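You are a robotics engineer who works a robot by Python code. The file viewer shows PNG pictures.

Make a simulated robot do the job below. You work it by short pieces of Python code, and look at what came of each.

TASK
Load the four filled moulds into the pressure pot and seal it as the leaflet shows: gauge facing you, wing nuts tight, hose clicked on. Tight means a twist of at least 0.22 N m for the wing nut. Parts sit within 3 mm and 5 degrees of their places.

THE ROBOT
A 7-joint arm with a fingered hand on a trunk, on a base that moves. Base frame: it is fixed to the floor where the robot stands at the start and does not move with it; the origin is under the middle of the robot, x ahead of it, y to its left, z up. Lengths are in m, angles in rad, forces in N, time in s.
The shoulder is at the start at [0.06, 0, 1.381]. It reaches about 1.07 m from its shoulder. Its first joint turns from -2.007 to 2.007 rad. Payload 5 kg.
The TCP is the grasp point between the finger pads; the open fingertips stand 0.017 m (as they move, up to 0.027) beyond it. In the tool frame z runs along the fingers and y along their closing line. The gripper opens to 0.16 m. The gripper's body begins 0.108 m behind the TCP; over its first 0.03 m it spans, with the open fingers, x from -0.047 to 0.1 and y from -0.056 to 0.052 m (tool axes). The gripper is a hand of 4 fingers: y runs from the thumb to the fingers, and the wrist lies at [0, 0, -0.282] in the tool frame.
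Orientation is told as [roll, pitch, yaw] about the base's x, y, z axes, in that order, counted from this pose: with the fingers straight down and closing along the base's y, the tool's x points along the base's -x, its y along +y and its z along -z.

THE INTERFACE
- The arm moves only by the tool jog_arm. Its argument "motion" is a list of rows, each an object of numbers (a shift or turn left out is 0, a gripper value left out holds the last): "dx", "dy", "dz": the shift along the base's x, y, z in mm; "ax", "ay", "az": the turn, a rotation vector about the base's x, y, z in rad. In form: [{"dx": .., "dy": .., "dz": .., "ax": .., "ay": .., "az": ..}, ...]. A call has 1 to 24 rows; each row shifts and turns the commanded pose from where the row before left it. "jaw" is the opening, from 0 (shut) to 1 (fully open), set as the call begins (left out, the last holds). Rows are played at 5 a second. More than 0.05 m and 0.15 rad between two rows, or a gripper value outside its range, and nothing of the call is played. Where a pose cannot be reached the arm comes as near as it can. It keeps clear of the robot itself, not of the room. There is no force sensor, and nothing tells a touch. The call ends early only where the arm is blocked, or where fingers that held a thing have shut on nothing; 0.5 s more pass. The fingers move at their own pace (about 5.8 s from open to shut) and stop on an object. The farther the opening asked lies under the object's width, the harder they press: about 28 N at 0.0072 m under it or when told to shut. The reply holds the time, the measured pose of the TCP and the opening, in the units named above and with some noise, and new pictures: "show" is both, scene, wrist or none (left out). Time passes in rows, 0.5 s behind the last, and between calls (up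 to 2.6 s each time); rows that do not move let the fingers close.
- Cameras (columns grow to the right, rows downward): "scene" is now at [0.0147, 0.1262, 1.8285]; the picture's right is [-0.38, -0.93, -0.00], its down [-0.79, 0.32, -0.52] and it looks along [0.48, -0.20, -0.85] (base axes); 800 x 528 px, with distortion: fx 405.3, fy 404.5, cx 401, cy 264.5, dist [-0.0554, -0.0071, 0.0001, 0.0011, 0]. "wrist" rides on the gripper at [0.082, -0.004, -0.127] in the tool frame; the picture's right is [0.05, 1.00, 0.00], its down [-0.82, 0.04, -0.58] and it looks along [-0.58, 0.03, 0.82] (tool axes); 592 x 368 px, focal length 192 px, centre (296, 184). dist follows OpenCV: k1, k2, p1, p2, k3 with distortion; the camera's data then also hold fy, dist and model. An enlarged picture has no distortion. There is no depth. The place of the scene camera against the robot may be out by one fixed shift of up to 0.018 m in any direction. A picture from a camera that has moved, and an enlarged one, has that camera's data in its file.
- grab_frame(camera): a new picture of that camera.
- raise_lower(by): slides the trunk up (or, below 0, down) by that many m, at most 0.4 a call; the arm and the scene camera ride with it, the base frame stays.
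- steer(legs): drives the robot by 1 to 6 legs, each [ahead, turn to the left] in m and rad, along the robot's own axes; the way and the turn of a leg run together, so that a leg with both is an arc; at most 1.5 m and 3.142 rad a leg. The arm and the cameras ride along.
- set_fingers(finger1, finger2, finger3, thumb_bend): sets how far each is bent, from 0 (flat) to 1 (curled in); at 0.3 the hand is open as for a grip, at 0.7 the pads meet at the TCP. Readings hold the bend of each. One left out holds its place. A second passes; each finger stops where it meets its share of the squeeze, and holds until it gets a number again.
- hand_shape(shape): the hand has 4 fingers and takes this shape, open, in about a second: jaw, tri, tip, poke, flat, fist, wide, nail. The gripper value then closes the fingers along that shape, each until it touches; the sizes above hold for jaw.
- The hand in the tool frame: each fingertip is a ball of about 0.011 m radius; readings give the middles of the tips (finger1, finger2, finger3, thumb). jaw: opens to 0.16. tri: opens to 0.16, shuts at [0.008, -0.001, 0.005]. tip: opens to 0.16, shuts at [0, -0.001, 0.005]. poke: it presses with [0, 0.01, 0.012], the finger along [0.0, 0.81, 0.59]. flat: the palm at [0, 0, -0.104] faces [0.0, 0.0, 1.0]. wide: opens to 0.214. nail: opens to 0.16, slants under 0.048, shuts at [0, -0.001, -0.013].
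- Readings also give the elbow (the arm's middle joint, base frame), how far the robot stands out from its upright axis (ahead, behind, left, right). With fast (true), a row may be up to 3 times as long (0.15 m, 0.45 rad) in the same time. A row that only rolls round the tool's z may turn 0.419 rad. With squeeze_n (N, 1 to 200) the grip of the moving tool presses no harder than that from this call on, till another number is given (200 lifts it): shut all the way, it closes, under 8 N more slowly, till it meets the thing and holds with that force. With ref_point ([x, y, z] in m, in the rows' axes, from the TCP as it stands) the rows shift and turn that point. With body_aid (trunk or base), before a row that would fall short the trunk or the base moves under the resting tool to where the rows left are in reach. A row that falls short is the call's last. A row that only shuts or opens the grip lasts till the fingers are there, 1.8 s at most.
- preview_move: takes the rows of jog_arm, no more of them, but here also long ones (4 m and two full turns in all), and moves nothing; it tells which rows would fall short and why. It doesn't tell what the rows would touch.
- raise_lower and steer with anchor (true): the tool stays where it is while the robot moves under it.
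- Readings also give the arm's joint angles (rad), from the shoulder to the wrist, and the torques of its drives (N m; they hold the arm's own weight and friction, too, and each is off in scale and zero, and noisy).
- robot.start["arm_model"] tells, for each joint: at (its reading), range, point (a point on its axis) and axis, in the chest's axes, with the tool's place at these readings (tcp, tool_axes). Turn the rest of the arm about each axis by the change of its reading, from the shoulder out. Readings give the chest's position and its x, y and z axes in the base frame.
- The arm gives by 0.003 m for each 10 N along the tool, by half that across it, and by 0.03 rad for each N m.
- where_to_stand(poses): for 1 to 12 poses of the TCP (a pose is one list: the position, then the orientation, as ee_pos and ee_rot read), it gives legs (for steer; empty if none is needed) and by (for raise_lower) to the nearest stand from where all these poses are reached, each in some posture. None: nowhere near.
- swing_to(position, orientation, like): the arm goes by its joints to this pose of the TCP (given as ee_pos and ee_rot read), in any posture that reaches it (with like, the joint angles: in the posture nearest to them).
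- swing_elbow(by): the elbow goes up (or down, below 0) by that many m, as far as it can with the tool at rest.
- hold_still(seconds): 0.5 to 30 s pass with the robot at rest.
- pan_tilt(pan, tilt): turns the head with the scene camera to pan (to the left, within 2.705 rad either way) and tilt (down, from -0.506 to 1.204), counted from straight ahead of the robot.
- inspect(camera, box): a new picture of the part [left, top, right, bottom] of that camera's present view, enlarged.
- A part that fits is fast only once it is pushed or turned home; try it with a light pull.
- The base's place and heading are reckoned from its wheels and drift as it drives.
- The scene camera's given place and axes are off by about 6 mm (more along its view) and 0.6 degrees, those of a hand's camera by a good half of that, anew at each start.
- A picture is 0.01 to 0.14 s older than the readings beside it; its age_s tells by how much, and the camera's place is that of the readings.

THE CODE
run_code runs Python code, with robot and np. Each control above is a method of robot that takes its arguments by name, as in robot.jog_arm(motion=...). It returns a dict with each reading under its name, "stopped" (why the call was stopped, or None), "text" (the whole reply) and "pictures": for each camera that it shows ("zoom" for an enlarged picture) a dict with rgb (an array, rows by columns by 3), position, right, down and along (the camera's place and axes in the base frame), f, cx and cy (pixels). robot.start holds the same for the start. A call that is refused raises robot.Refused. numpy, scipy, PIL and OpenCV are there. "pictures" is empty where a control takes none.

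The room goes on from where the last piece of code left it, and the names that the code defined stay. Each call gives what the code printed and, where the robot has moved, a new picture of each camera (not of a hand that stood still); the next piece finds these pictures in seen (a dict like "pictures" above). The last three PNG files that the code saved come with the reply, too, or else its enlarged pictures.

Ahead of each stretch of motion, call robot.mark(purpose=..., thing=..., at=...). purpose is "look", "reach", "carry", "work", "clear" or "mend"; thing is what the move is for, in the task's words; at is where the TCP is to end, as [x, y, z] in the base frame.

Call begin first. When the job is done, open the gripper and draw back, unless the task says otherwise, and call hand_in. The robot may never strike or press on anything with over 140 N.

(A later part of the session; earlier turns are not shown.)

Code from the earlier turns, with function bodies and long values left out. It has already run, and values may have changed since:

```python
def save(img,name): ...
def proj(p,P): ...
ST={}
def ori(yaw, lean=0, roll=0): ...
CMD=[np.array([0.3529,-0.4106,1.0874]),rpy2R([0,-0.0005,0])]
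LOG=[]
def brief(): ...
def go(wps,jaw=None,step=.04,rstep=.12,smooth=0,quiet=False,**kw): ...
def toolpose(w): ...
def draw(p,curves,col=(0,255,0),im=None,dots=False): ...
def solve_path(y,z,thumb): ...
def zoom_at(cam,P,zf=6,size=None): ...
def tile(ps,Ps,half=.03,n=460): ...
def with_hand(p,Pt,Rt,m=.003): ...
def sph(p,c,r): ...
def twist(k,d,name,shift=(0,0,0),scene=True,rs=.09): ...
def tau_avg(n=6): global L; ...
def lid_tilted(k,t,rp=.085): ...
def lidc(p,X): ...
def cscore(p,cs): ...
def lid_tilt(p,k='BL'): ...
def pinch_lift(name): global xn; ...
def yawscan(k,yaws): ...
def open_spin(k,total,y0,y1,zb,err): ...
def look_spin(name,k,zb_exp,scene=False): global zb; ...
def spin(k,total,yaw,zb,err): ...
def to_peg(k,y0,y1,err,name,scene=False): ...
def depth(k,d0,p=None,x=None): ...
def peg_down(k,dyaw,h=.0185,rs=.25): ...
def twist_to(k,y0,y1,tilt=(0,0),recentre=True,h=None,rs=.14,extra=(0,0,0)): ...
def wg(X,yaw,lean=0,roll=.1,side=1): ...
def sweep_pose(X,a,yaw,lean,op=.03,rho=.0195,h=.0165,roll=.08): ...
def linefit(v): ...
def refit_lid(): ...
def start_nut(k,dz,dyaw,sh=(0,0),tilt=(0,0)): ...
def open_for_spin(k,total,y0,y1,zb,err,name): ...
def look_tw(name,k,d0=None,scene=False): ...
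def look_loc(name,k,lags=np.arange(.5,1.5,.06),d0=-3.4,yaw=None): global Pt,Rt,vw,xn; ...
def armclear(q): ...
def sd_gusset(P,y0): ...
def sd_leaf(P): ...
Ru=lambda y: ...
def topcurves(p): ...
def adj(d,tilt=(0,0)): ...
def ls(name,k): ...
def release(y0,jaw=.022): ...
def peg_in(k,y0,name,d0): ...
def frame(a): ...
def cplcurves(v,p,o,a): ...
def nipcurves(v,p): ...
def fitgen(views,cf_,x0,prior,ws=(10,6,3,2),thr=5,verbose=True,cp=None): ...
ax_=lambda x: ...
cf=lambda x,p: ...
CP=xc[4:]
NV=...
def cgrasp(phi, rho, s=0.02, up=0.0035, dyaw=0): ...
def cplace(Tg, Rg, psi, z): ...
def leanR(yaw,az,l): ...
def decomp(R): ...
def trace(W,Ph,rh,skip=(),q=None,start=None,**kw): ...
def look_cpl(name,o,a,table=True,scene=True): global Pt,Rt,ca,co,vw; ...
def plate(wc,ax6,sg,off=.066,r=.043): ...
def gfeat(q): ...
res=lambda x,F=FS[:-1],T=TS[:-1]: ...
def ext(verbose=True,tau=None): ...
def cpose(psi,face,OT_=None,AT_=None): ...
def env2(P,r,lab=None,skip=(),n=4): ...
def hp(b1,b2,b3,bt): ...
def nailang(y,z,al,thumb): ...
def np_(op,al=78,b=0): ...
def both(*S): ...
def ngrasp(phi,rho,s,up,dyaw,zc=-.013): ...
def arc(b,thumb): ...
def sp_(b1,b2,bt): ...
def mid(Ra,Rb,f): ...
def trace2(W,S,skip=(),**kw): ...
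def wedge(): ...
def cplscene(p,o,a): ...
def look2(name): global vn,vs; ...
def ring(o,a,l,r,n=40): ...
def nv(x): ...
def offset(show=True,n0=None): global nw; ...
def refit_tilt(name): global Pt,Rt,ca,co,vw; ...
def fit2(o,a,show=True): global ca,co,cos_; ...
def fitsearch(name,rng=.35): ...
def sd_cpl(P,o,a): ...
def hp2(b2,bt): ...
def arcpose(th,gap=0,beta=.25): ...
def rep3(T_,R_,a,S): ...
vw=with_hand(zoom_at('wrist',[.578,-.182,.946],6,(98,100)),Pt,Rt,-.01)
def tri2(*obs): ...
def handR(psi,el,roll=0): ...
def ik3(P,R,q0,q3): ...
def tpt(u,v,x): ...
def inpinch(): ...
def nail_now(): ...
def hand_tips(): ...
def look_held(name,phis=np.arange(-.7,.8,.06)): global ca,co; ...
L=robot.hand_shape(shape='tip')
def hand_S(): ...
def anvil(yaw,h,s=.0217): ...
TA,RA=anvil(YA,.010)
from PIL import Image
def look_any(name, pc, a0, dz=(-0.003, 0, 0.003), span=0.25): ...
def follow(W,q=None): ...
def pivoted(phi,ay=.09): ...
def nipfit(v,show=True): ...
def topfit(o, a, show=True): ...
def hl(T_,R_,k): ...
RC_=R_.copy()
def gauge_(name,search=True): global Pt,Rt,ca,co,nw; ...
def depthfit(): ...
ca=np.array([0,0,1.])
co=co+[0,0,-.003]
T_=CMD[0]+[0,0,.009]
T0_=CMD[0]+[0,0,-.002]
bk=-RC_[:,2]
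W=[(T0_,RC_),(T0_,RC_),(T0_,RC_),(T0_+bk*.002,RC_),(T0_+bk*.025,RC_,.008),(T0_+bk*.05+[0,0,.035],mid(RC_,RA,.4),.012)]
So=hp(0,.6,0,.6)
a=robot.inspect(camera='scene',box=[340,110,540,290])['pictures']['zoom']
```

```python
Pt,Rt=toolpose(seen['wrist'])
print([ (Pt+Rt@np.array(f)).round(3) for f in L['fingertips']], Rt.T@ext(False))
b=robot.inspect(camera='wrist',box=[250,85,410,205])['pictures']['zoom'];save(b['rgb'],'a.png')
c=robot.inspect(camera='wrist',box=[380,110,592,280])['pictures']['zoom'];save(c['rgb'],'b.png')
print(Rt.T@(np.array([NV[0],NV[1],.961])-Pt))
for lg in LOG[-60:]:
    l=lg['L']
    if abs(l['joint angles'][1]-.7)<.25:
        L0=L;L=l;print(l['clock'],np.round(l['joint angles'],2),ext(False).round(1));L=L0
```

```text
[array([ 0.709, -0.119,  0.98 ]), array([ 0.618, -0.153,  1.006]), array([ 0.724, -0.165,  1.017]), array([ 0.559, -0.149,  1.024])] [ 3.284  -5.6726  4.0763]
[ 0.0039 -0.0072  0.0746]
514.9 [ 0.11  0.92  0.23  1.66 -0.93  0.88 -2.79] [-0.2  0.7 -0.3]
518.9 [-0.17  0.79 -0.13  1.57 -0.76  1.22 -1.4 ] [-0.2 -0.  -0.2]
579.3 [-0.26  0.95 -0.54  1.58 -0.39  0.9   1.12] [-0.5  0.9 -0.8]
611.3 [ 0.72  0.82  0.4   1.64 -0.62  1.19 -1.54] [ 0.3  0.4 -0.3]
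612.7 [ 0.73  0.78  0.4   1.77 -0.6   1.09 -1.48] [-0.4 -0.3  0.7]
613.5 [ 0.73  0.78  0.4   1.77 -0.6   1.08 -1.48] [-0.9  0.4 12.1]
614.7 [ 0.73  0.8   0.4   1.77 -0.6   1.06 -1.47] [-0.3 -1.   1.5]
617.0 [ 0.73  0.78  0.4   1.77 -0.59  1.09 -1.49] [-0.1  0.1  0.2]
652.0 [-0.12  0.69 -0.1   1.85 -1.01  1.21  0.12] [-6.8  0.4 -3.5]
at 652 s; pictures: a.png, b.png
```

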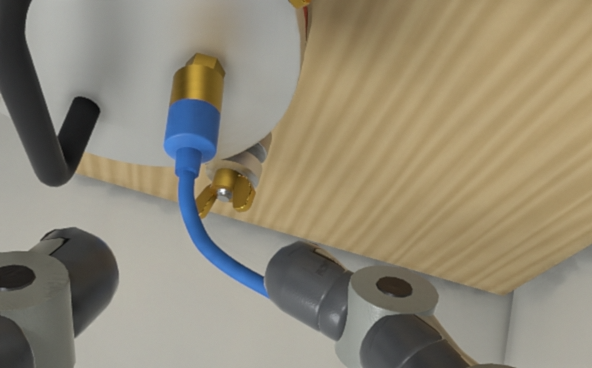

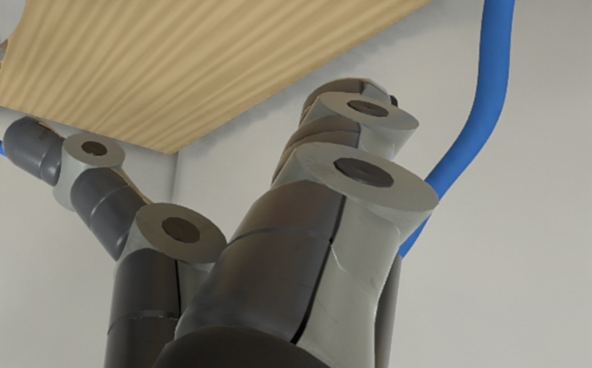

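```python
robot.mark(purpose='clear',thing='hose',at=CMD[0].tolist())
L=robot.set_fingers(finger1=.58,finger3=.58);brief();ext()
```

```text
t 653.3 stop None pos [0.5909, -0.1478, 1.0214] rot [-0.319, -0.62, -1.409] w 0.1146 | cmd [ 0.591  -0.1488  1.0184] [-0.3176 -0.6159 -1.409 ]
  q [-0.117, 0.682, -0.099, 1.848, -1.011, 1.203, 0.124] tau [-0.26, -25.76, -0.16, -6.61, -0.75, 0.26, 0.34] elbow [0.3946, 0.0297, 1.5341] chest 1.2605
  tips [[0.0299, 0.094, 0.0063], [-0.0001, 0.0308, 0.0062], [-0.0299, 0.0942, 0.0043], [-0.0002, -0.0311, 0.0038]] [0.27, 0.6, 0.27, 0.6]
force on tool [-1.2  0.1 -0.6] dtau [-0.04 -0.96 -0.32 -0.55 -0.17 -0.29  0.07] resid [ 0.08 -0.42 -0.29  0.18  0.07 -0.06  0.07]
at 654 s; pictures: scene, wrist
```

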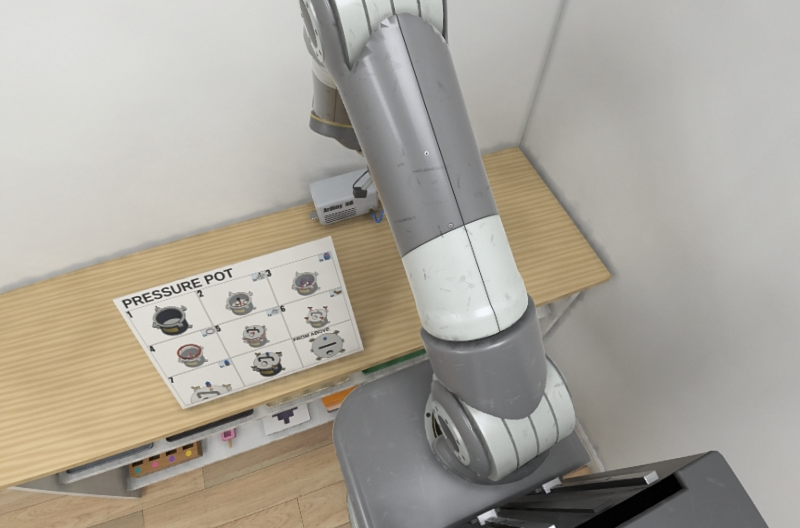

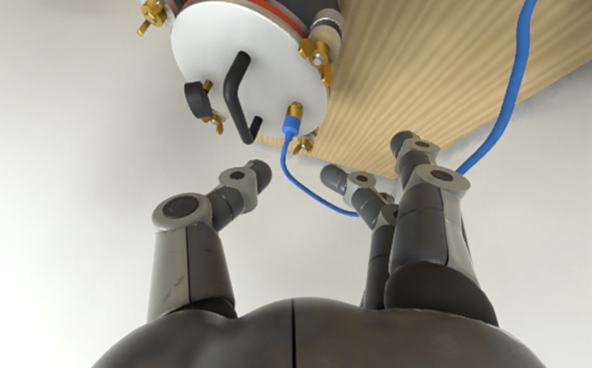

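```python
Pt,Rt=toolpose(seen['wrist'])
v=zoom_at('wrist',[NV[0],NV[1],.94],6,(98,100))
def seat(v,show='a.png'):
    C=[]
    for i in np.arange(-.004,.0041,.001):
      for j in np.arange(-.004,.0041,.001):
        for tx in np.arange(-.24,.25,.08):
          for ty in np.arange(-.16,.17,.08):
            a=np.array([tx,ty,1]);a/=np.linalg.norm(a);C.append((np.array([.5637,-.1894,.922])+v['right']*i+v['down']*j,a))
    o,a=C[int(cscore(v,[cplcurves(CP,v,*c) for c in C]).argmax())];F=frame(a)
    cf=lambda x,p:cplcurves(CP,p,x[:3],a+F[:,:2]@x[3:])
    x,_=fitgen([v],cf,np.r_[o,0,0],[.003,.003,.003,.1,.1],ws=(6,4,2),cp=[1e-6]*6);aa=a+F[:,:2]@x[3:];print('face',x[:3],'axis',aa/np.linalg.norm(aa))
    save(tile([v,dict(v,rgb=draw(v,cf(x,v)+nipcurves(nv([.563,-.1905,.935]),v)[3:],dots=True))],[x[:3]+aa*.012]*2,.03,600),show);return x[:3],aa
_=seat(v)
b['cam']='wrist';_=seat(b,'b.png')
```

```text
fit [ 0.5639 -0.1917  0.9218 -0.0151  0.0076] n [82] inl 76 sd [0.0001 0.0003 0.0003 0.0056 0.0018]
face [ 0.5639 -0.1917  0.9218] axis [ 0.0721 -0.0151  0.9973]
fit [ 0.562  -0.1991  0.9214  0.1176 -0.0288] n [84] inl 79 sd [0.0002 0.0006 0.0006 0.0116 0.0034]
face [ 0.562  -0.1991  0.9214] axis [ 0.1832 -0.039   0.9823]
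at 654 s; pictures: a.png, b.png
```

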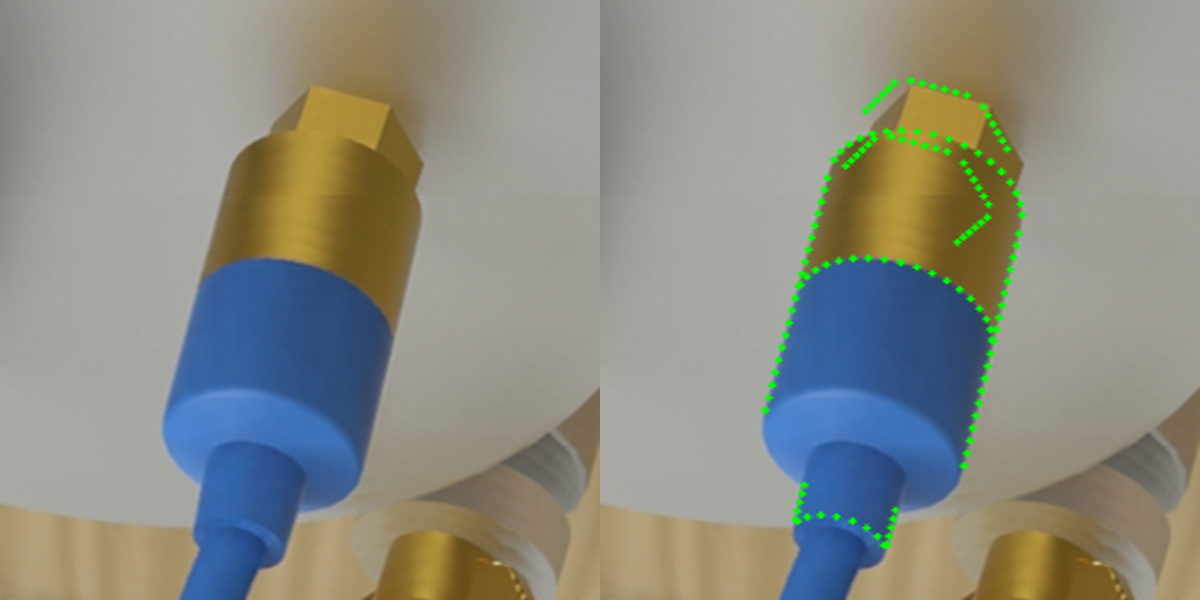

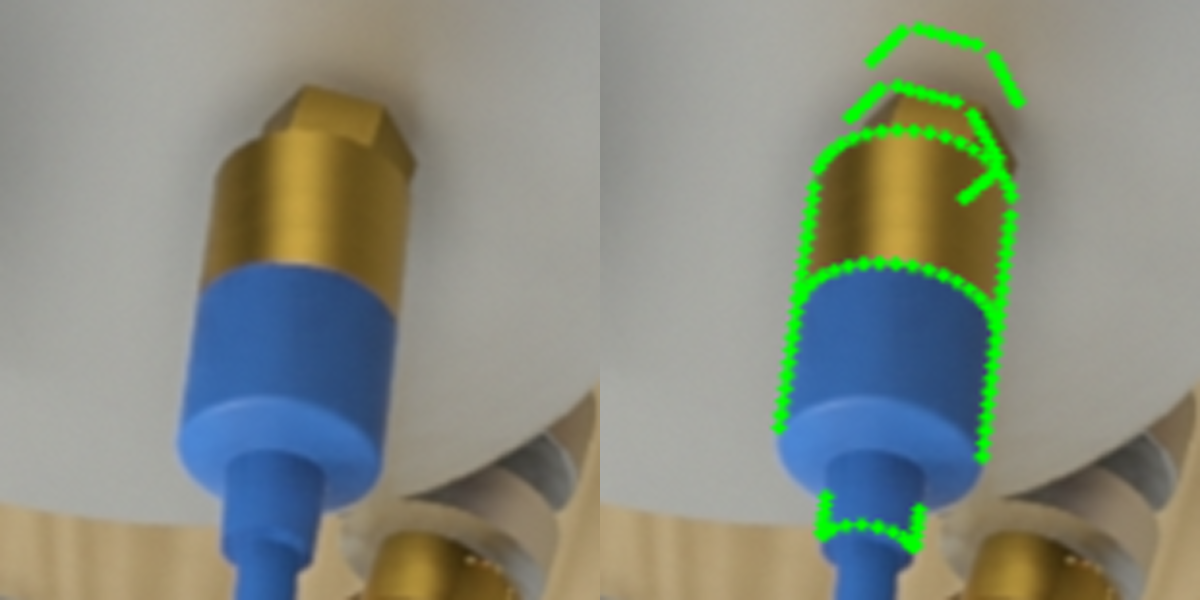

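```python
c=robot.inspect(camera='wrist',box=[335,140,495,245])['pictures']['zoom'];save(c['rgb'],'b.png')
Sx=hand_S();Pw=Sx[0]@Rt.T+Pt
for i,l in enumerate(Sx[2]):
    if l in('d3.1.0','d3.2.0','d3.2.5','d1.2.0','d1.2.5','d2.2.5','d4.2.5'): print(l,Sx[0][i].round(3),Pw[i].round(3),proj(c,Pw[i:i+1]).round())
print(Rt.round(2),L.keys(),L['shape'])
```

```text
d1.2.0 [ 0.03   0.084 -0.018] [ 0.674 -0.115  0.994] [[358.  55.]]
d1.2.5 [0.03  0.094 0.006] [ 0.679 -0.13   0.973] [[338.   5.]]
d2.2.5 [0.    0.031 0.006] [ 0.621 -0.152  1.007] [[ 15. 114.]]
d3.1.0 [-0.03   0.073 -0.059] [ 0.68  -0.139  1.064] [[278. 455.]]
d3.2.0 [-0.03   0.089 -0.021] [ 0.687 -0.162  1.03 ] [[264. 299.]]
d3.2.5 [-0.03   0.094  0.004] [ 0.687 -0.177  1.01 ] [[240. 227.]]
d4.2.5 [ 0.    -0.031  0.004] [ 0.562 -0.149  1.024] [[-254.  108.]]
[[-0.13  0.97 -0.22]
 [ 0.8  -0.03 -0.6 ]
 [-0.58 -0.25 -0.77]] dict_keys(['stopped', 'text', 'clock', 'ee_pos', 'ee_rot', 'gripper_width', 'shape', 'bend', 'fingertips', 'joint angles', 'joint torques', 'elbow', 'trunk travel left (down, up)', 'robot x, y, heading', 'stands out', 'chest position', 'chest axes', 'head pan, tilt', 'pictures']) fingers
at 654 s; pictures: b.png
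```

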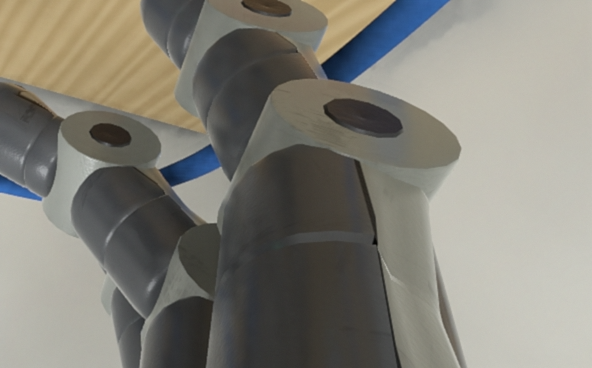

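```python
w=robot.grab_frame(camera='wrist')['pictures']['wrist'];save(np.array(Image.fromarray(w['rgb']).resize((1184,736),Image.LANCZOS)),'b.png')
for k in range(2):
    v=zoom_at('wrist',[NV[0],NV[1],.94],6,(98,100));_=seat(v)
```

```text
fit [ 0.5638 -0.1917  0.9218 -0.0166  0.008 ] n [83] inl 77 sd [0.0001 0.0003 0.0003 0.0053 0.0018]
face [ 0.5638 -0.1917  0.9218] axis [ 0.0718 -0.0166  0.9973]
fit [ 0.5638 -0.1917  0.9218 -0.0172  0.0081] n [85] inl 78 sd [0.0001 0.0003 0.0003 0.0052 0.0018]
face [ 0.5638 -0.1917  0.9218] axis [ 0.0716 -0.0172  0.9973]
at 654 s; pictures: b.png, a.png
```

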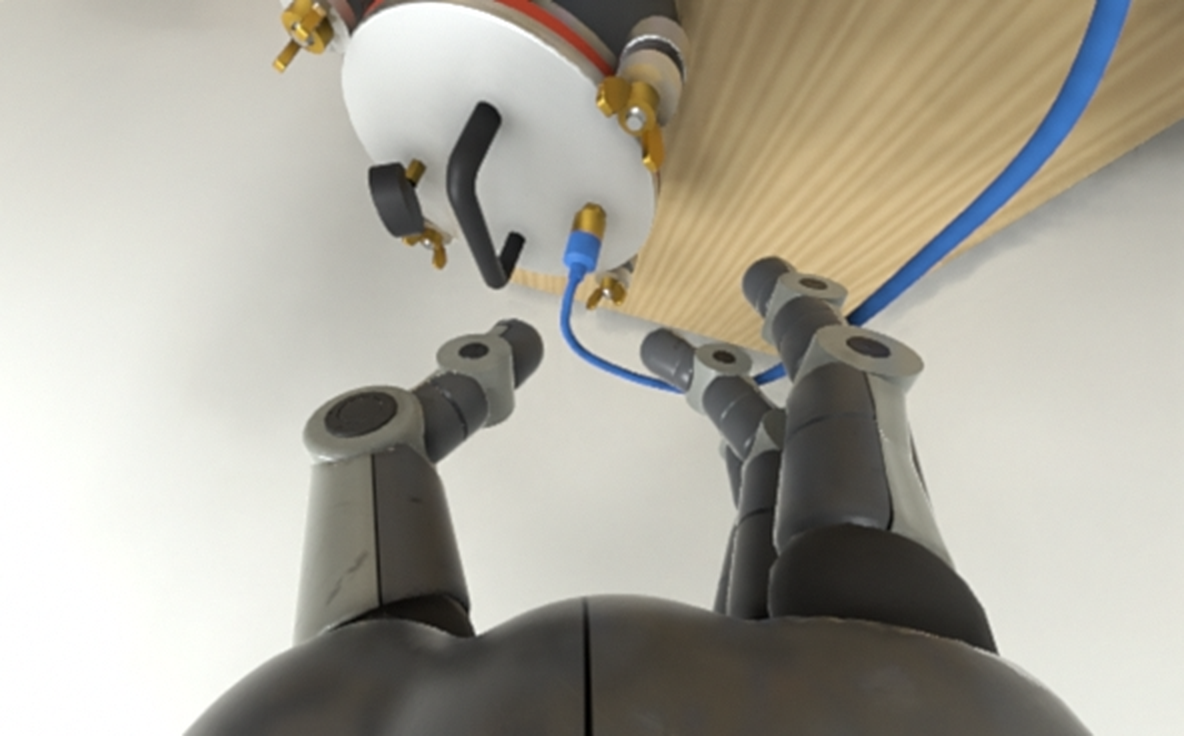

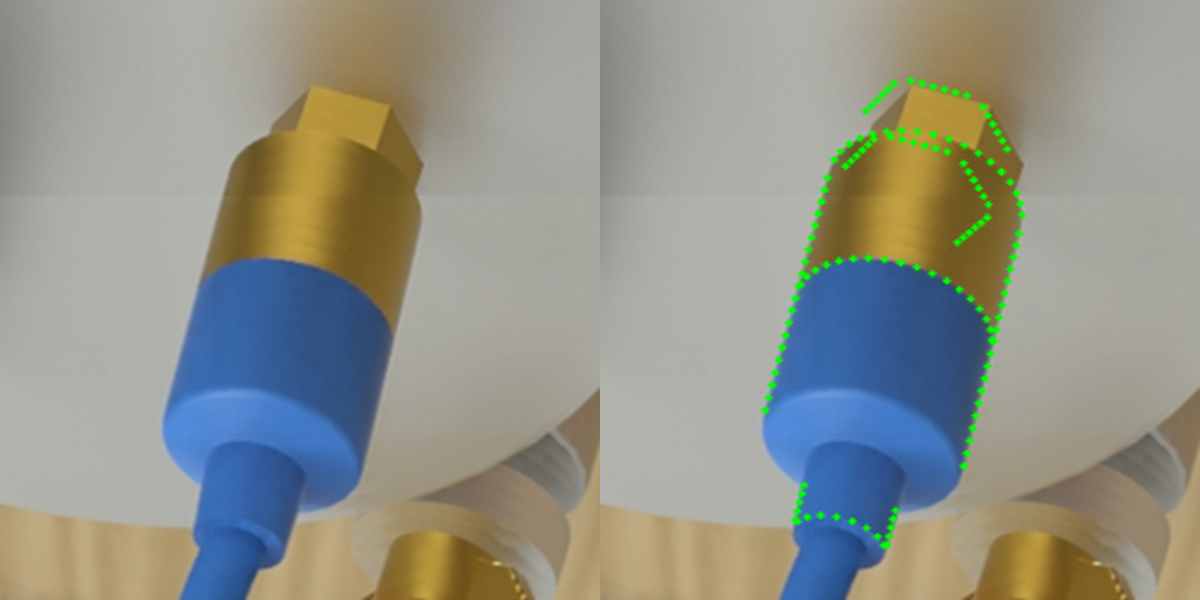

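```python
Sc=hp(.27,.665,.27,.665);So=hp(0,.6,0,.6);Sj=hp(.58,.6,.58,.6)
for yaw in (-.3,-.15,0,.15):
    R_=ori(yaw);T_=np.array([NV[0],NV[1],.944])-R_@np.array([0,-.0015,.005])
    print(yaw,[env2(S[0]@R_.T+T_,S[1],S[2],('nipple',),2) for S in(Sc,So,Sj)])
RV=ori(0.);TV=np.array([NV[0]-.002,NV[1]+.002,1.035])
trace2([(np.array([.578,-.160,1.05]),mid(CMD[1],RV,.4)),(TV,RV)],Sj,step=.02,rstep=.13)
```

```text
-0.3 [[(5, 'nutBL', 'd1.2.5'), (17, 'pot', 'd4.2.5')], [(17, 'pot', 'd4.2.5'), (18, 'nutBL', 'd2.2.2')], [(17, 'pot', 'd1.2.5'), (18, 'nutBL', 'd2.2.2')]]
-0.15 [[(14, 'nutBL', 'd1.2.5'), (17, 'pot', 'd4.2.5')], [(17, 'pot', 'd4.2.5'), (21, 'nutBL', 'd2.2.1')], [(13, 'nutBL', 'd3.2.3'), (14, 'handle', 'd1.2.4')]]
0 [[(12, 'nutBL', 'd3.2.5'), (17, 'pot', 'd4.2.5')], [(17, 'pot', 'd4.2.5'), (25, 'nutBL', 'd2.2.2')], [(7, 'handle', 'd1.2.2'), (9, 'nutBL', 'd3.2.3')]]
0.15 [[(4, 'nutBL', 'd3.2.5'), (17, 'pot', 'd4.2.5')], [(17, 'pot', 'd4.2.5'), (26, 'nutBR', 'd4.2.2')], [(0, 'handle', 'd1.2.1'), (7, 'nutBL', 'd3.2.4')]]
0 [ 0.591 -0.149  1.018] [(44, 'nutBL', 'd1.2.5'), (63, 'handle', 'd4.2.5')] 151 [-0.11  0.69 -0.1   1.85 -1.01  1.2   0.12] 
1 [ 0.589 -0.151  1.024] [(48, 'nutBL', 'd1.2.5'), (66, 'handle', 'd4.2.5')] 158 [-0.09  0.64 -0.08  1.9  -1.01  1.14  0.05] 
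2 [ 0.587 -0.153  1.029] [(53, 'nutBL', 'd1.2.5'), (71, 'handle', 'd4.2.5')] 167 [-0.05  0.59 -0.06  1.94 -1.01  1.08 -0.02] 
3 [ 0.584 -0.154  1.034] [(58, 'nutBL', 'd1.2.5'), (75, 'handle', 'd4.2.5')] 178 [-0.02  0.55 -0.04  1.98 -1.    1.02 -0.11] 
4 [ 0.582 -0.156  1.039] [(64, 'nutBL', 'd1.2.5'), (79, 'handle', 'd4.2.5')] 190 [ 0.02  0.51 -0.01  2.02 -0.99  0.97 -0.22] 
5 [ 0.58  -0.158  1.045] [(71, 'nutBL', 'd1.2.5'), (84, 'handle', 'd4.2.5')] 203 [ 0.07  0.47  0.02  2.04 -0.96  0.92 -0.33] 
6 [ 0.578 -0.16   1.05 ] [(78, 'nutBL', 'd1.2.5'), (86, 'handle', 'd1.2.5')] 217 [ 0.13  0.43  0.04  2.07 -0.93  0.88 -0.46] 
7 [ 0.576 -0.163  1.048] [(78, 'nutBL', 'd1.2.5'), (81, 'handle', 'd1.2.5')] 228 [ 0.19  0.41  0.08  2.09 -0.88  0.82 -0.61] 
8 [ 0.574 -0.167  1.046] [(76, 'handle', 'd1.2.5'), (79, 'nutBL', 'd1.2.5')] 239 [ 0.27  0.4   0.12  2.1  -0.82  0.77 -0.78] 
9 [ 0.572 -0.17   1.044] [(72, 'handle', 'd1.2.5'), (81, 'nutBL', 'd1.2.5')] 251 [ 0.35  0.39  0.16  2.1  -0.76  0.74 -0.96] 
10 [ 0.57  -0.173  1.042] [(68, 'handle', 'd1.2.5'), (83, 'nutBL', 'd1.2.5')] 263 [ 0.44  0.39  0.22  2.1  -0.69  0.72 -1.16] 
11 [ 0.568 -0.177  1.041] [(64, 'handle', 'd1.2.5'), (86, 'nutBL', 'd2.2.5')] 276 [ 0.53  0.4   0.27  2.09 -0.63  0.73 -1.36] 
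12 [ 0.566 -0.18   1.039] [(61, 'handle', 'd1.2.5'), (86, 'nutBL', 'd3.2.5')] 288 [ 0.62  0.42  0.33  2.07 -0.57  0.75 -1.56] 
13 [ 0.565 -0.184  1.037] [(59, 'handle', 'd1.2.5'), (85, 'nutBL', 'd3.2.5')] 300 [ 0.69  0.44  0.38  2.05 -0.53  0.78 -1.76] 
14 [ 0.564 -0.185  1.036] [(58, 'handle', 'd1.2.5'), (84, 'nutBL', 'd3.2.5')] 307 [ 0.73  0.46  0.41  2.03 -0.52  0.81 -1.86] 
15 [ 0.563 -0.187  1.035] [(58, 'handle', 'd1.2.5'), (84, 'nutBL', 'd3.2.5')] 311 [ 0.76  0.47  0.42  2.02 -0.51  0.83 -1.92] 
16 [ 0.563 -0.187  1.035] [(58, 'handle', 'd1.2.5'), (84, 'nutBL', 'd3.2.5')] 312 [ 0.76  0.47  0.43  2.01 -0.51  0.83 -1.94]
at 654 s; pictures: none, as the robot has not moved
```

```python
RV=ori(-.08)
robot.mark(purpose='mend',thing='hose coupling',at=TV.tolist())
go([(np.array([.578,-.158,1.05]),mid(CMD[1],RV,.4)),(TV,RV)],step=.02,rstep=.13);ext()
Pt,Rt=toolpose(L['pictures']['wrist'])
v=zoom_at('wrist',[NV[0],NV[1],.94],6,(98,100));o1,a1=seat(v)
vs=zoom_at('scene',[NV[0],NV[1],.94],6,(133,88));o2,a2=seat(vs,'b.png')
```

```text
t 657.5 stop None pos [0.5627, -0.186, 1.0375] rot [-0.002, -0.005, -0.081] w 0.0606 | cmd [ 0.5627 -0.187   1.035 ] [ 0.    0.   -0.08]
  q [0.763, 0.464, 0.429, 2.023, -0.506, 0.822, -1.855] tau [-0.1, -19.53, 6.41, -6.87, 0.66, -0.1, 0.19] elbow [0.2788, -0.1308, 1.5901] chest 1.261
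  tips [[0.0302, 0.0383, 0.0074], [-0.0001, 0.0308, 0.0062], [-0.0298, 0.036, 0.0065], [0.0, -0.0327, 0.0039]] [0.57, 0.6, 0.57, 0.6]
force on tool [ 0.2 -0.5  1.5] dtau [ 0.12  0.97 -0.25  0.33  0.21  0.1  -0.06] resid [ 0.3   0.2  -0.31 -0.28  0.13  0.02 -0.06]
fit [ 0.565  -0.1902  0.9209  0.0052  0.1354] n [72] inl 63 sd [0.0002 0.     0.0006 0.0021 0.0128]
face [ 0.565  -0.1902  0.9209] axis [0.1008 0.0052 0.9949]
fit [ 0.5688 -0.1921  0.9145  0.0746  0.0627] n [85] inl 77 sd [0.0019 0.0013 0.003  0.0048 0.0066]
face [ 0.5688 -0.1921  0.9145] axis [ 0.0951 -0.0051  0.9955]
at 657 s; pictures: scene, wrist, a.png, b.png
```

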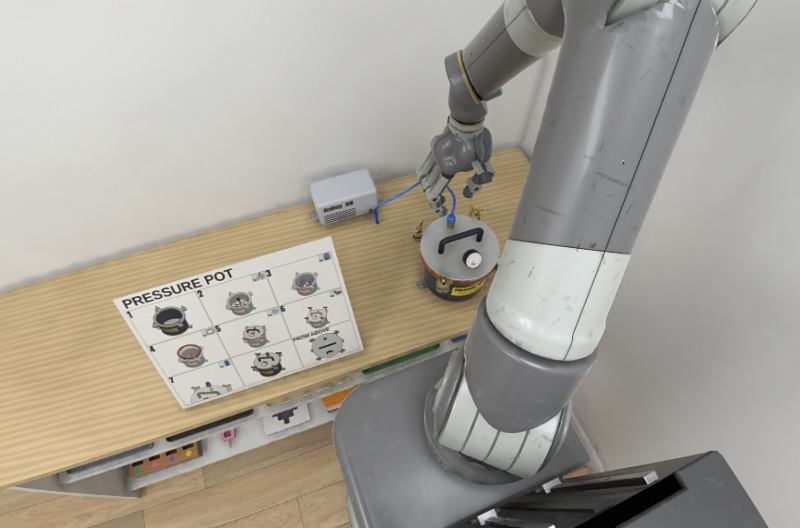

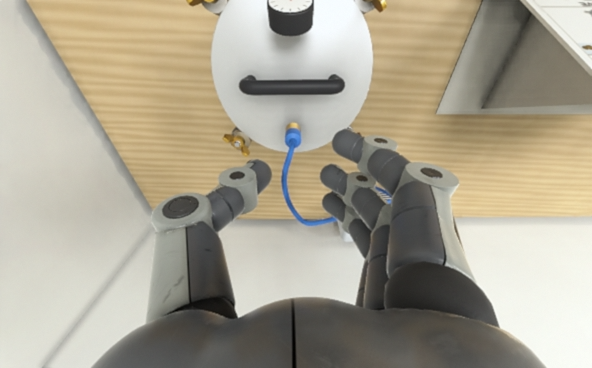

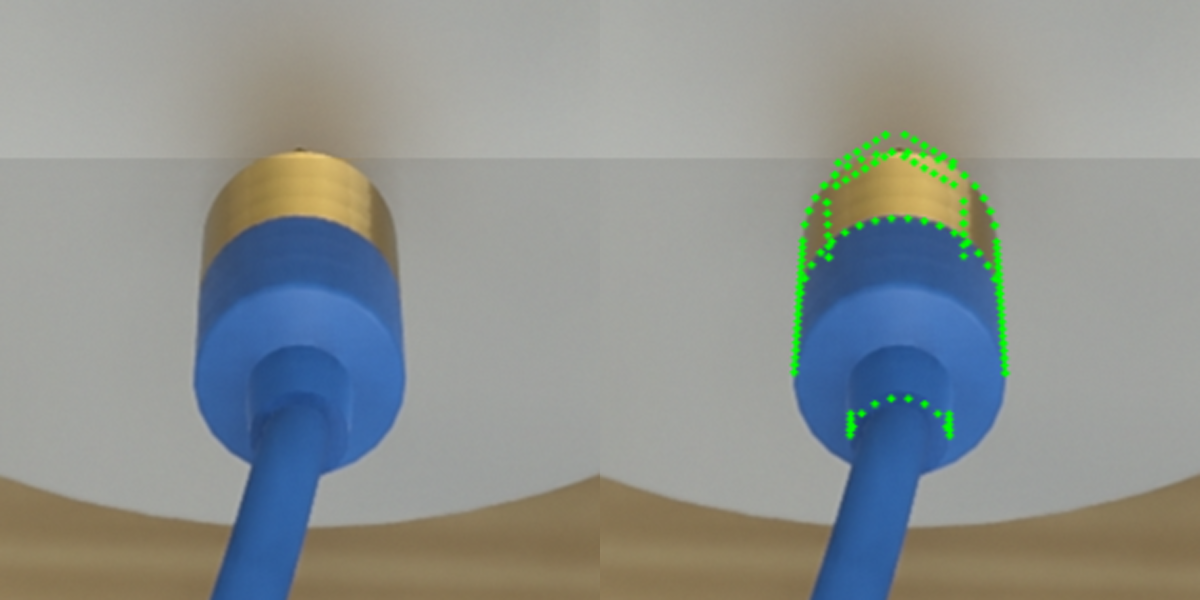

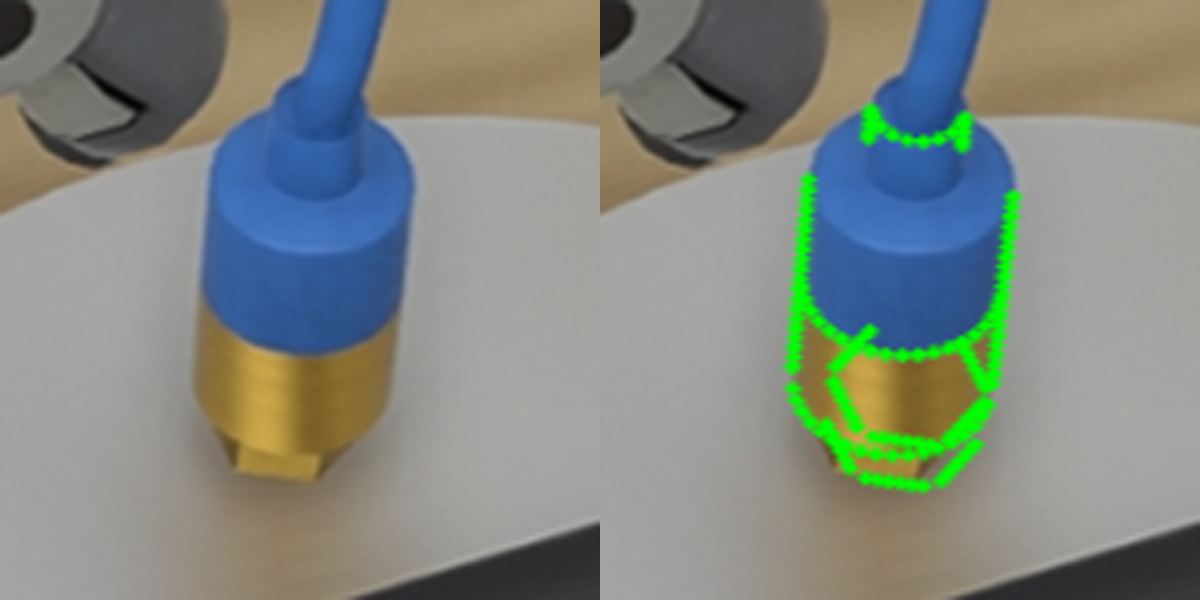

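```python
err=Pt-CMD[0];print(err)
pt=np.array([0,-.0015,.005])
TP=np.array([.5668,-.1900,.9445])-np.array([.001,.0008,.0005])-RV@pt;print(TP)
robot.mark(purpose='mend',thing='hose coupling',at=TP.tolist())
go([(TP+[0,0,.03],RV,.012),(TP,RV,.008)],jaw=.21,step=.008)
look_cpl('r0',o1,a1/np.linalg.norm(a1));wedge();inpinch();print(L['shape'])
vs=zoom_at('scene',[NV[0],NV[1],.94],6,(133,88));o2,a2=seat(with_hand(vs,Pt,Rt,.0005),'b.png')
```

```text
[0.001  0.001  0.0007]
[ 0.5659 -0.1893  0.949 ]
t 659.6 stop None pos [0.5683, -0.1879, 0.9503] rot [-0.002, -0.005, -0.081] w 0.0329 | cmd [ 0.5659 -0.1893  0.949 ] [ 0.    0.   -0.08]
  q [0.688, 0.644, 0.34, 2.012, -0.56, 0.63, -1.716] tau [0.59, -22.37, 6.15, -5.76, 0.31, -0.25, 0.18] elbow [0.331, -0.1558, 1.5465] chest 1.261
  tips [[0.03, 0.1245, -0.0152], [-0.0008, 0.0265, 0.006], [-0.0302, 0.126, -0.0146], [-0.0001, -0.0292, 0.0034]] [0.01, 0.62, 0.01, 0.62]
Traceback (most recent call last):
  File "code149", line 13, in with_hand
    P,r,_=hand_tips();return dict(p,occ=(P[:72]@Rt.T+Pt,r[:72]+m))
          ~~~~~~~~~^^
  File "code377", line 8, in hand_tips
    if L['shape']!='nail': return hand_tips0()
                                  ~~~~~~~~~~^^
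  File "code149", line 11, in hand_tips
    T=L['fingertips'];A=[fik(pathang(.7-(t[1]-.011)/.2,False),t[1:],False) for t in T[:3]]+[fik(pathang(.7-(-T[3][1]-.013)/.2,True),T[3][1:],True)];return handpts(A)
                                                                                                ~~~~~~~^^^^^^^^^^^^^^^^^^^^^^^^^^^^
  File "code25", line 14, in pathang
    def pathang(b,thumb): T=TP if thumb else FP;return np.array([np.interp(b,T[:,0],T[:,i]) for i in(1,2,3)])
                                                                             ~^^^^^
IndexError: too many indices for array: array is 1-dimensional, but 2 were indexed
at 660 s; pictures: scene, wrist, 3494_zoom.png, 3495_zoom.png
```

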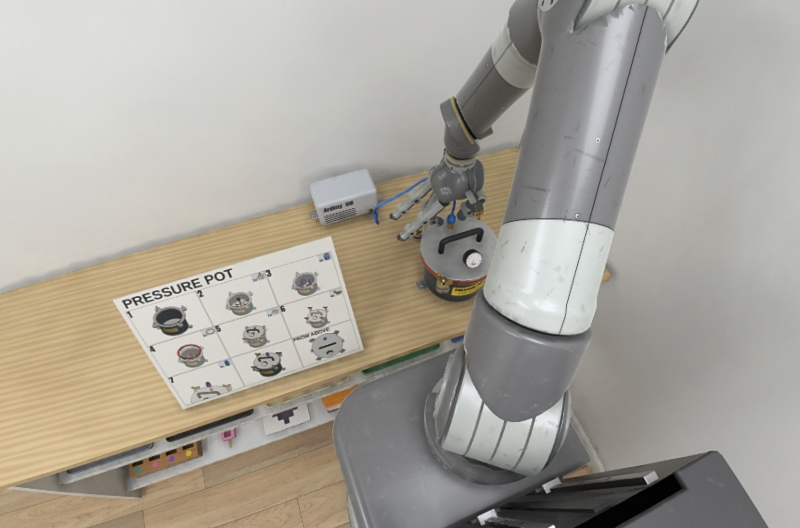

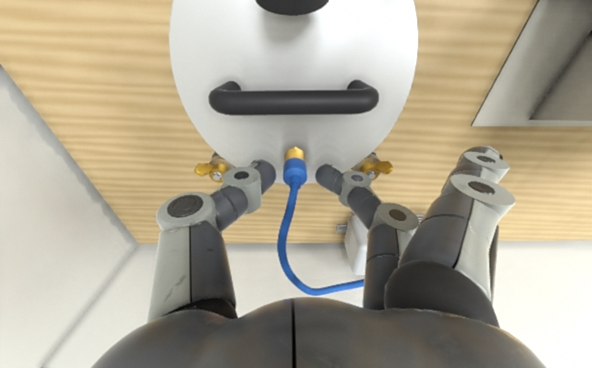

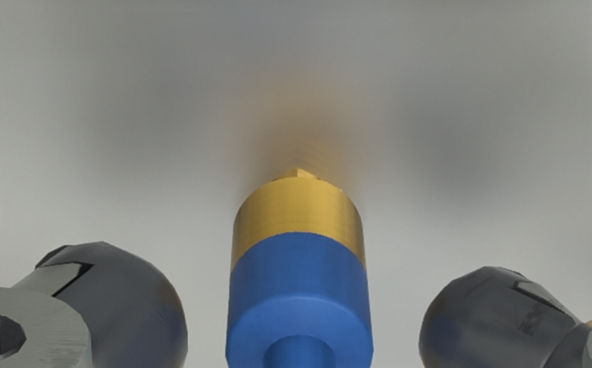

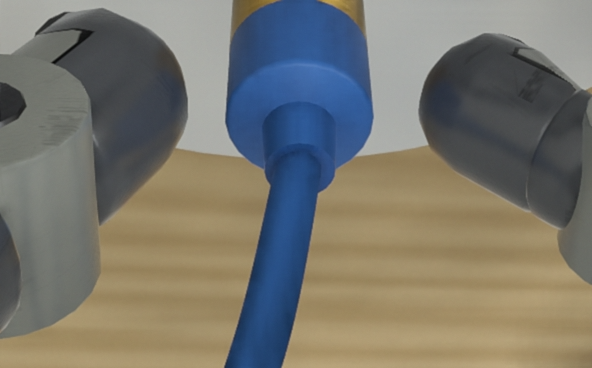

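```python
import linecache
TPIN=TP.copy()
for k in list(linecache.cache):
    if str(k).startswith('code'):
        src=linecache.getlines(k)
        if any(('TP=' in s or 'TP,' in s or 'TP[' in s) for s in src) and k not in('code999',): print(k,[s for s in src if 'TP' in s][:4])
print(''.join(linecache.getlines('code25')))
```

```text
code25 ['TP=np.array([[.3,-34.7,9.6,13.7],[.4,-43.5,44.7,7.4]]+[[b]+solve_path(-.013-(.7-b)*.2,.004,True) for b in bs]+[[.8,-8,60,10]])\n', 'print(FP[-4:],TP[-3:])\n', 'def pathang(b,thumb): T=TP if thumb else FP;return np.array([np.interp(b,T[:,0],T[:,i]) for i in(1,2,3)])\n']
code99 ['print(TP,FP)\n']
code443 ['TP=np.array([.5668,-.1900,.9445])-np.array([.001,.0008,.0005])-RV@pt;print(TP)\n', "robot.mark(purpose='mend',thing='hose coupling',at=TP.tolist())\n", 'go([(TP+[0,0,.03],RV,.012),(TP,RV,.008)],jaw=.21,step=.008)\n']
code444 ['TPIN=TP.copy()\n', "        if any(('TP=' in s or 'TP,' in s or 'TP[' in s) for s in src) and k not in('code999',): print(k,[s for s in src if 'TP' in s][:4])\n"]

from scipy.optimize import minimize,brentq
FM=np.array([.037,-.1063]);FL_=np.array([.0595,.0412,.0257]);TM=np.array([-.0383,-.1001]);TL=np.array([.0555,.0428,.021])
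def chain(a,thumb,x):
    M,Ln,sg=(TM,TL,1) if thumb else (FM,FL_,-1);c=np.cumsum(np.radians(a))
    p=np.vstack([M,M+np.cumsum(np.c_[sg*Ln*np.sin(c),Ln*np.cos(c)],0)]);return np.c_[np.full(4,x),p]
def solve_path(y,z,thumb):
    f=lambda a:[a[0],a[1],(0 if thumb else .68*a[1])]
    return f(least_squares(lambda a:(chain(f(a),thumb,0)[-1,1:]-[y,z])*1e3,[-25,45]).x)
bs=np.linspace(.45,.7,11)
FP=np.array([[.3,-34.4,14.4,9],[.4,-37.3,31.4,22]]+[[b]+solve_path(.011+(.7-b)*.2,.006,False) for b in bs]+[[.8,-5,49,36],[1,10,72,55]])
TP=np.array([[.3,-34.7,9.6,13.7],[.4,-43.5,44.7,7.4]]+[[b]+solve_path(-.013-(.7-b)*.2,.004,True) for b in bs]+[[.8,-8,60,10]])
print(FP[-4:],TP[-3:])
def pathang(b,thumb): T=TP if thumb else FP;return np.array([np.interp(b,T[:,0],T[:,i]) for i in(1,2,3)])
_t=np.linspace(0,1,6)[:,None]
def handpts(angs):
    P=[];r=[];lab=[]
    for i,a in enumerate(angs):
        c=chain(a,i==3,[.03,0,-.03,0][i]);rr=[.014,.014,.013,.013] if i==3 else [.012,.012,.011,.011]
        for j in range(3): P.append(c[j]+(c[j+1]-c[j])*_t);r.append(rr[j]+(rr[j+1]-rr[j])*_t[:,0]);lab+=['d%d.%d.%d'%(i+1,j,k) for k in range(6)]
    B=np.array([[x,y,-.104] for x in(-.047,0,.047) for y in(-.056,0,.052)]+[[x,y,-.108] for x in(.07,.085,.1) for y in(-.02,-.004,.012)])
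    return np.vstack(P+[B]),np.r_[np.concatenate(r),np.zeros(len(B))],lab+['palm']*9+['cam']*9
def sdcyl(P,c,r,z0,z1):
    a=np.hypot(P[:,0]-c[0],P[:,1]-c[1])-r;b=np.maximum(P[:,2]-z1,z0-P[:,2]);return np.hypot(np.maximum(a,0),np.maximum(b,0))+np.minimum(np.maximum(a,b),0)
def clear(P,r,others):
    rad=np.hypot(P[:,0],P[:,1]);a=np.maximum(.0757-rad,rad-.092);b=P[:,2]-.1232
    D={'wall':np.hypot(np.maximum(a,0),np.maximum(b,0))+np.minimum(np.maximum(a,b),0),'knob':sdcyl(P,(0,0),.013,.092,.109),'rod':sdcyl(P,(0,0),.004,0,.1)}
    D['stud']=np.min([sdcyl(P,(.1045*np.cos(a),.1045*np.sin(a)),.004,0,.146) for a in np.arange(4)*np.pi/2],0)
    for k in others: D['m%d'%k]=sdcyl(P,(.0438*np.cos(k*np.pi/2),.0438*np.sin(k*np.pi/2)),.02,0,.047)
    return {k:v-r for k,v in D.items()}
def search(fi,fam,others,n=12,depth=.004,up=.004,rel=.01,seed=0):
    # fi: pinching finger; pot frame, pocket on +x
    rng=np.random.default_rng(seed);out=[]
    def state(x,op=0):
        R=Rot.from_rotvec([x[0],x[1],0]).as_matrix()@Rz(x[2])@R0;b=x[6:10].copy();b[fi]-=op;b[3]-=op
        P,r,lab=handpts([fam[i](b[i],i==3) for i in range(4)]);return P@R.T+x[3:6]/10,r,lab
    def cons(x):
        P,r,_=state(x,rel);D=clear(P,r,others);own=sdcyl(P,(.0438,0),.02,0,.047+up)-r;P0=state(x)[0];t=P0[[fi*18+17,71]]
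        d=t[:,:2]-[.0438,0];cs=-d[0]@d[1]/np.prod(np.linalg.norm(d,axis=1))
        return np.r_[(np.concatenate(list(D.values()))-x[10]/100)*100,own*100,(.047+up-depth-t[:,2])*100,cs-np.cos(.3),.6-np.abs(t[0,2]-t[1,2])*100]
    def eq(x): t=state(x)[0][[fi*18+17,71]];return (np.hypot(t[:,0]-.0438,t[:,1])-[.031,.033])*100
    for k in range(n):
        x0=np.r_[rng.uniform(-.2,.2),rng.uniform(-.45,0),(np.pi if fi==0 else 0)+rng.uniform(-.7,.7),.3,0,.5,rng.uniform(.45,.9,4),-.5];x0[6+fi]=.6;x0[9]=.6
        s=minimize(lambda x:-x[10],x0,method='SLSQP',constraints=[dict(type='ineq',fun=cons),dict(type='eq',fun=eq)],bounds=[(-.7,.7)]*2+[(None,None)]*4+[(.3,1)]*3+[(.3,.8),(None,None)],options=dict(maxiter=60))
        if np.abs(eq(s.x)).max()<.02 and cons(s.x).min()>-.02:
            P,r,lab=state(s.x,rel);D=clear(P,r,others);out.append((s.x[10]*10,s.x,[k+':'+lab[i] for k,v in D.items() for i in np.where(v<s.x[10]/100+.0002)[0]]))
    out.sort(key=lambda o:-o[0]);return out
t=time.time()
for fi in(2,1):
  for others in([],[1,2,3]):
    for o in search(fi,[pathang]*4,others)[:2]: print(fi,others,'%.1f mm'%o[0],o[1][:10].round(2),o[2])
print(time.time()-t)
at 660 s; pictures: none, as the robot has not moved
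```

```python
TP=np.array([[.3,-34.7,9.6,13.7],[.4,-43.5,44.7,7.4]]+[[b_]+solve_path(-.013-(.7-b_)*.2,.004,True) for b_ in np.linspace(.45,.7,11)]+[[.8,-8,60,10]])
print(hp(.27,.655,.27,.655)[0][71])
def top2(name):
    global Pt,Rt,co,ca,vw,vs
    Pt,Rt=toolpose(robot.grab_frame(camera='wrist')['pictures']['wrist'])
    vw=with_hand(zoom_at('wrist',[NV[0],NV[1],.94],6,(98,100)),Pt,Rt,.0005);vs=with_hand(zoom_at('scene',[NV[0],NV[1],.94],6,(133,88)),Pt,Rt,.0005)
    def ax(x): a=np.r_[x[3:5],1];return a/np.linalg.norm(a)
    def cf(x,p):
        o=x[:3] if p['cam']=='wrist' else x[5:8];return cplcurves(CP,p,o,ax(x))+[ring(o,ax(x),CP[2]-.0004,CP[0])]
    def init(v,o0):
        C=[np.r_[o0+v['right']*i+v['down']*j,tx,ty,o0+v['right']*i+v['down']*j] for i in np.arange(-.003,.0031,.001) for j in np.arange(-.003,.0031,.001) for tx in(-.05,0,.05,.1) for ty in (-.05,0,.05)]
        return C[int(cscore(v,[cf(c,v) for c in C]).argmax())]
    xw=init(vw,np.array([.5645,-.1898,.9215]));xs=init(vs,np.r_[NV[:2],.921])
    for v,x0 in((vw,xw),(vs,xs)):
        x,_=fitgen([v],cf,x0,[.002]*3+[.1,.1]+[.002]*3,ws=(6,4,2),cp=[1e-6]*6,verbose=False);print(v['cam'],'tilt',x[3:5].round(3));x0[:]=x
    x,V=fitgen([vw,vs],cf,np.r_[xw[:5],xs[5:]],[.002]*3+[.1,.1]+[.002]*3,ws=(4,2),cp=[1e-6]*6);co,ca=x[:3],ax(x)
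    ST[name]=dict(v=vw,vs=vs,T=(Pt,Rt),c=(co,ca));print('err',Pt-CMD[0],'face',co,'tilt deg',np.degrees(ca[:2]).round(1));wedge();inpinch()
    save(tile([dict(p,rgb=draw(p,[c[::2] for c in cf(x,p)],dots=True)) for p in V],[co+ca*.018,x[5:8]+ca*.018],.03,700),'a.png')
top2('r0')
```

```text
[ 0.    -0.022  0.004]
wrist tilt [0.087 0.004]
scene tilt [ 0.089 -0.003]
fit [ 0.5647 -0.1903  0.9218  0.0872  0.003   0.5677 -0.1916  0.9164] n [116, 118] inl 209 sd [0.0001 0.     0.0002 0.0018 0.0011 0.0009 0.0007 0.0013]
err [0.0025 0.0005 0.0012] face [ 0.5647 -0.1903  0.9218] tilt deg [5.  0.2]
t 659.6 f2 [26.5  6. ] th [-29.2   3.4] dist 28.1 27.7 wedge 4.1 F [-0.   1.4  1.5]
s 0.0239 axis minus pinch centre [ 0.002  -0.0002 -0.0002]
at 660 s; pictures: a.png
```

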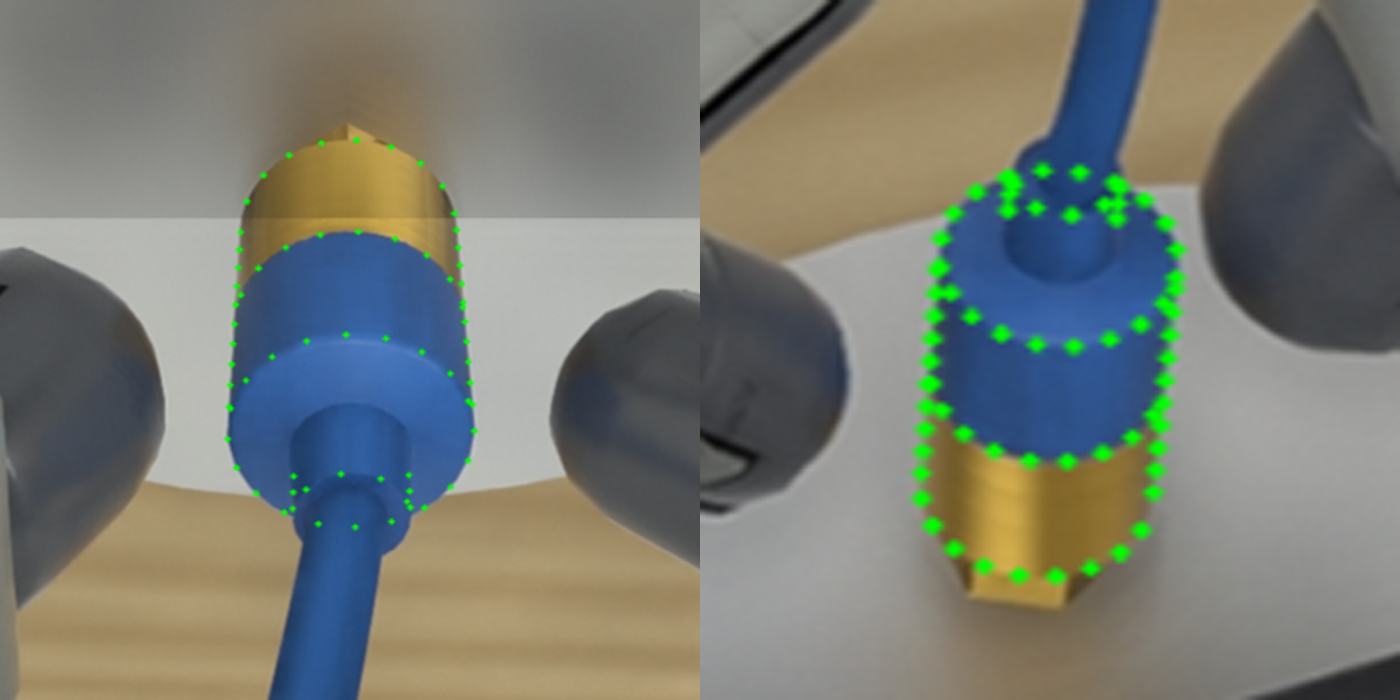

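```python
T_=CMD[0]+[-.0015,0,-.001]
robot.mark(purpose='mend',thing='hose coupling',at=T_.tolist())
go([(T_,RV)]*8,jaw=0,squeeze_n=22,step=.004)
top2('r1')
```

```text
t 661.7 stop None pos [0.5666, -0.1884, 0.9484] rot [-0.002, -0.005, -0.083] w 0.0161 | cmd [ 0.5644 -0.1893  0.948 ] [ 0.    0.   -0.08]
  q [0.689, 0.648, 0.339, 2.016, -0.56, 0.621, -1.712] tau [-0.34, -24.19, 7.2, -6.24, 0.4, -0.19, 0.23] elbow [0.3323, -0.1586, 1.5483] chest 1.261
  tips [[0.0301, 0.1004, 0.0019], [-0.0005, 0.0168, 0.0062], [-0.0302, 0.1035, 0.0007], [-0.0001, -0.0195, 0.0025]] [0.22, 0.67, 0.19, 0.66]
wrist tilt [0.076 0.01 ]
scene tilt [ 0.073 -0.001]
fit [ 0.5649 -0.1887  0.922   0.0749  0.0088  0.5663 -0.1906  0.919 ] n [75, 77] inl 127 sd [0.0001 0.     0.0002 0.0023 0.0014 0.0011 0.0008 0.0016]
err [ 0.0025  0.0013 -0.0006] face [ 0.5649 -0.1887  0.922 ] tilt deg [4.3 0.5]
t 661.7 f2 [16.8  6.2] th [-19.5   2.5] dist 17.4 19.0 wedge 2.1 F [-0.1  0.  -2.9]
s 0.0212 axis minus pinch centre [ 0.0007  0.0008 -0.    ]
at 662 s; pictures: scene, wrist, a.png
```

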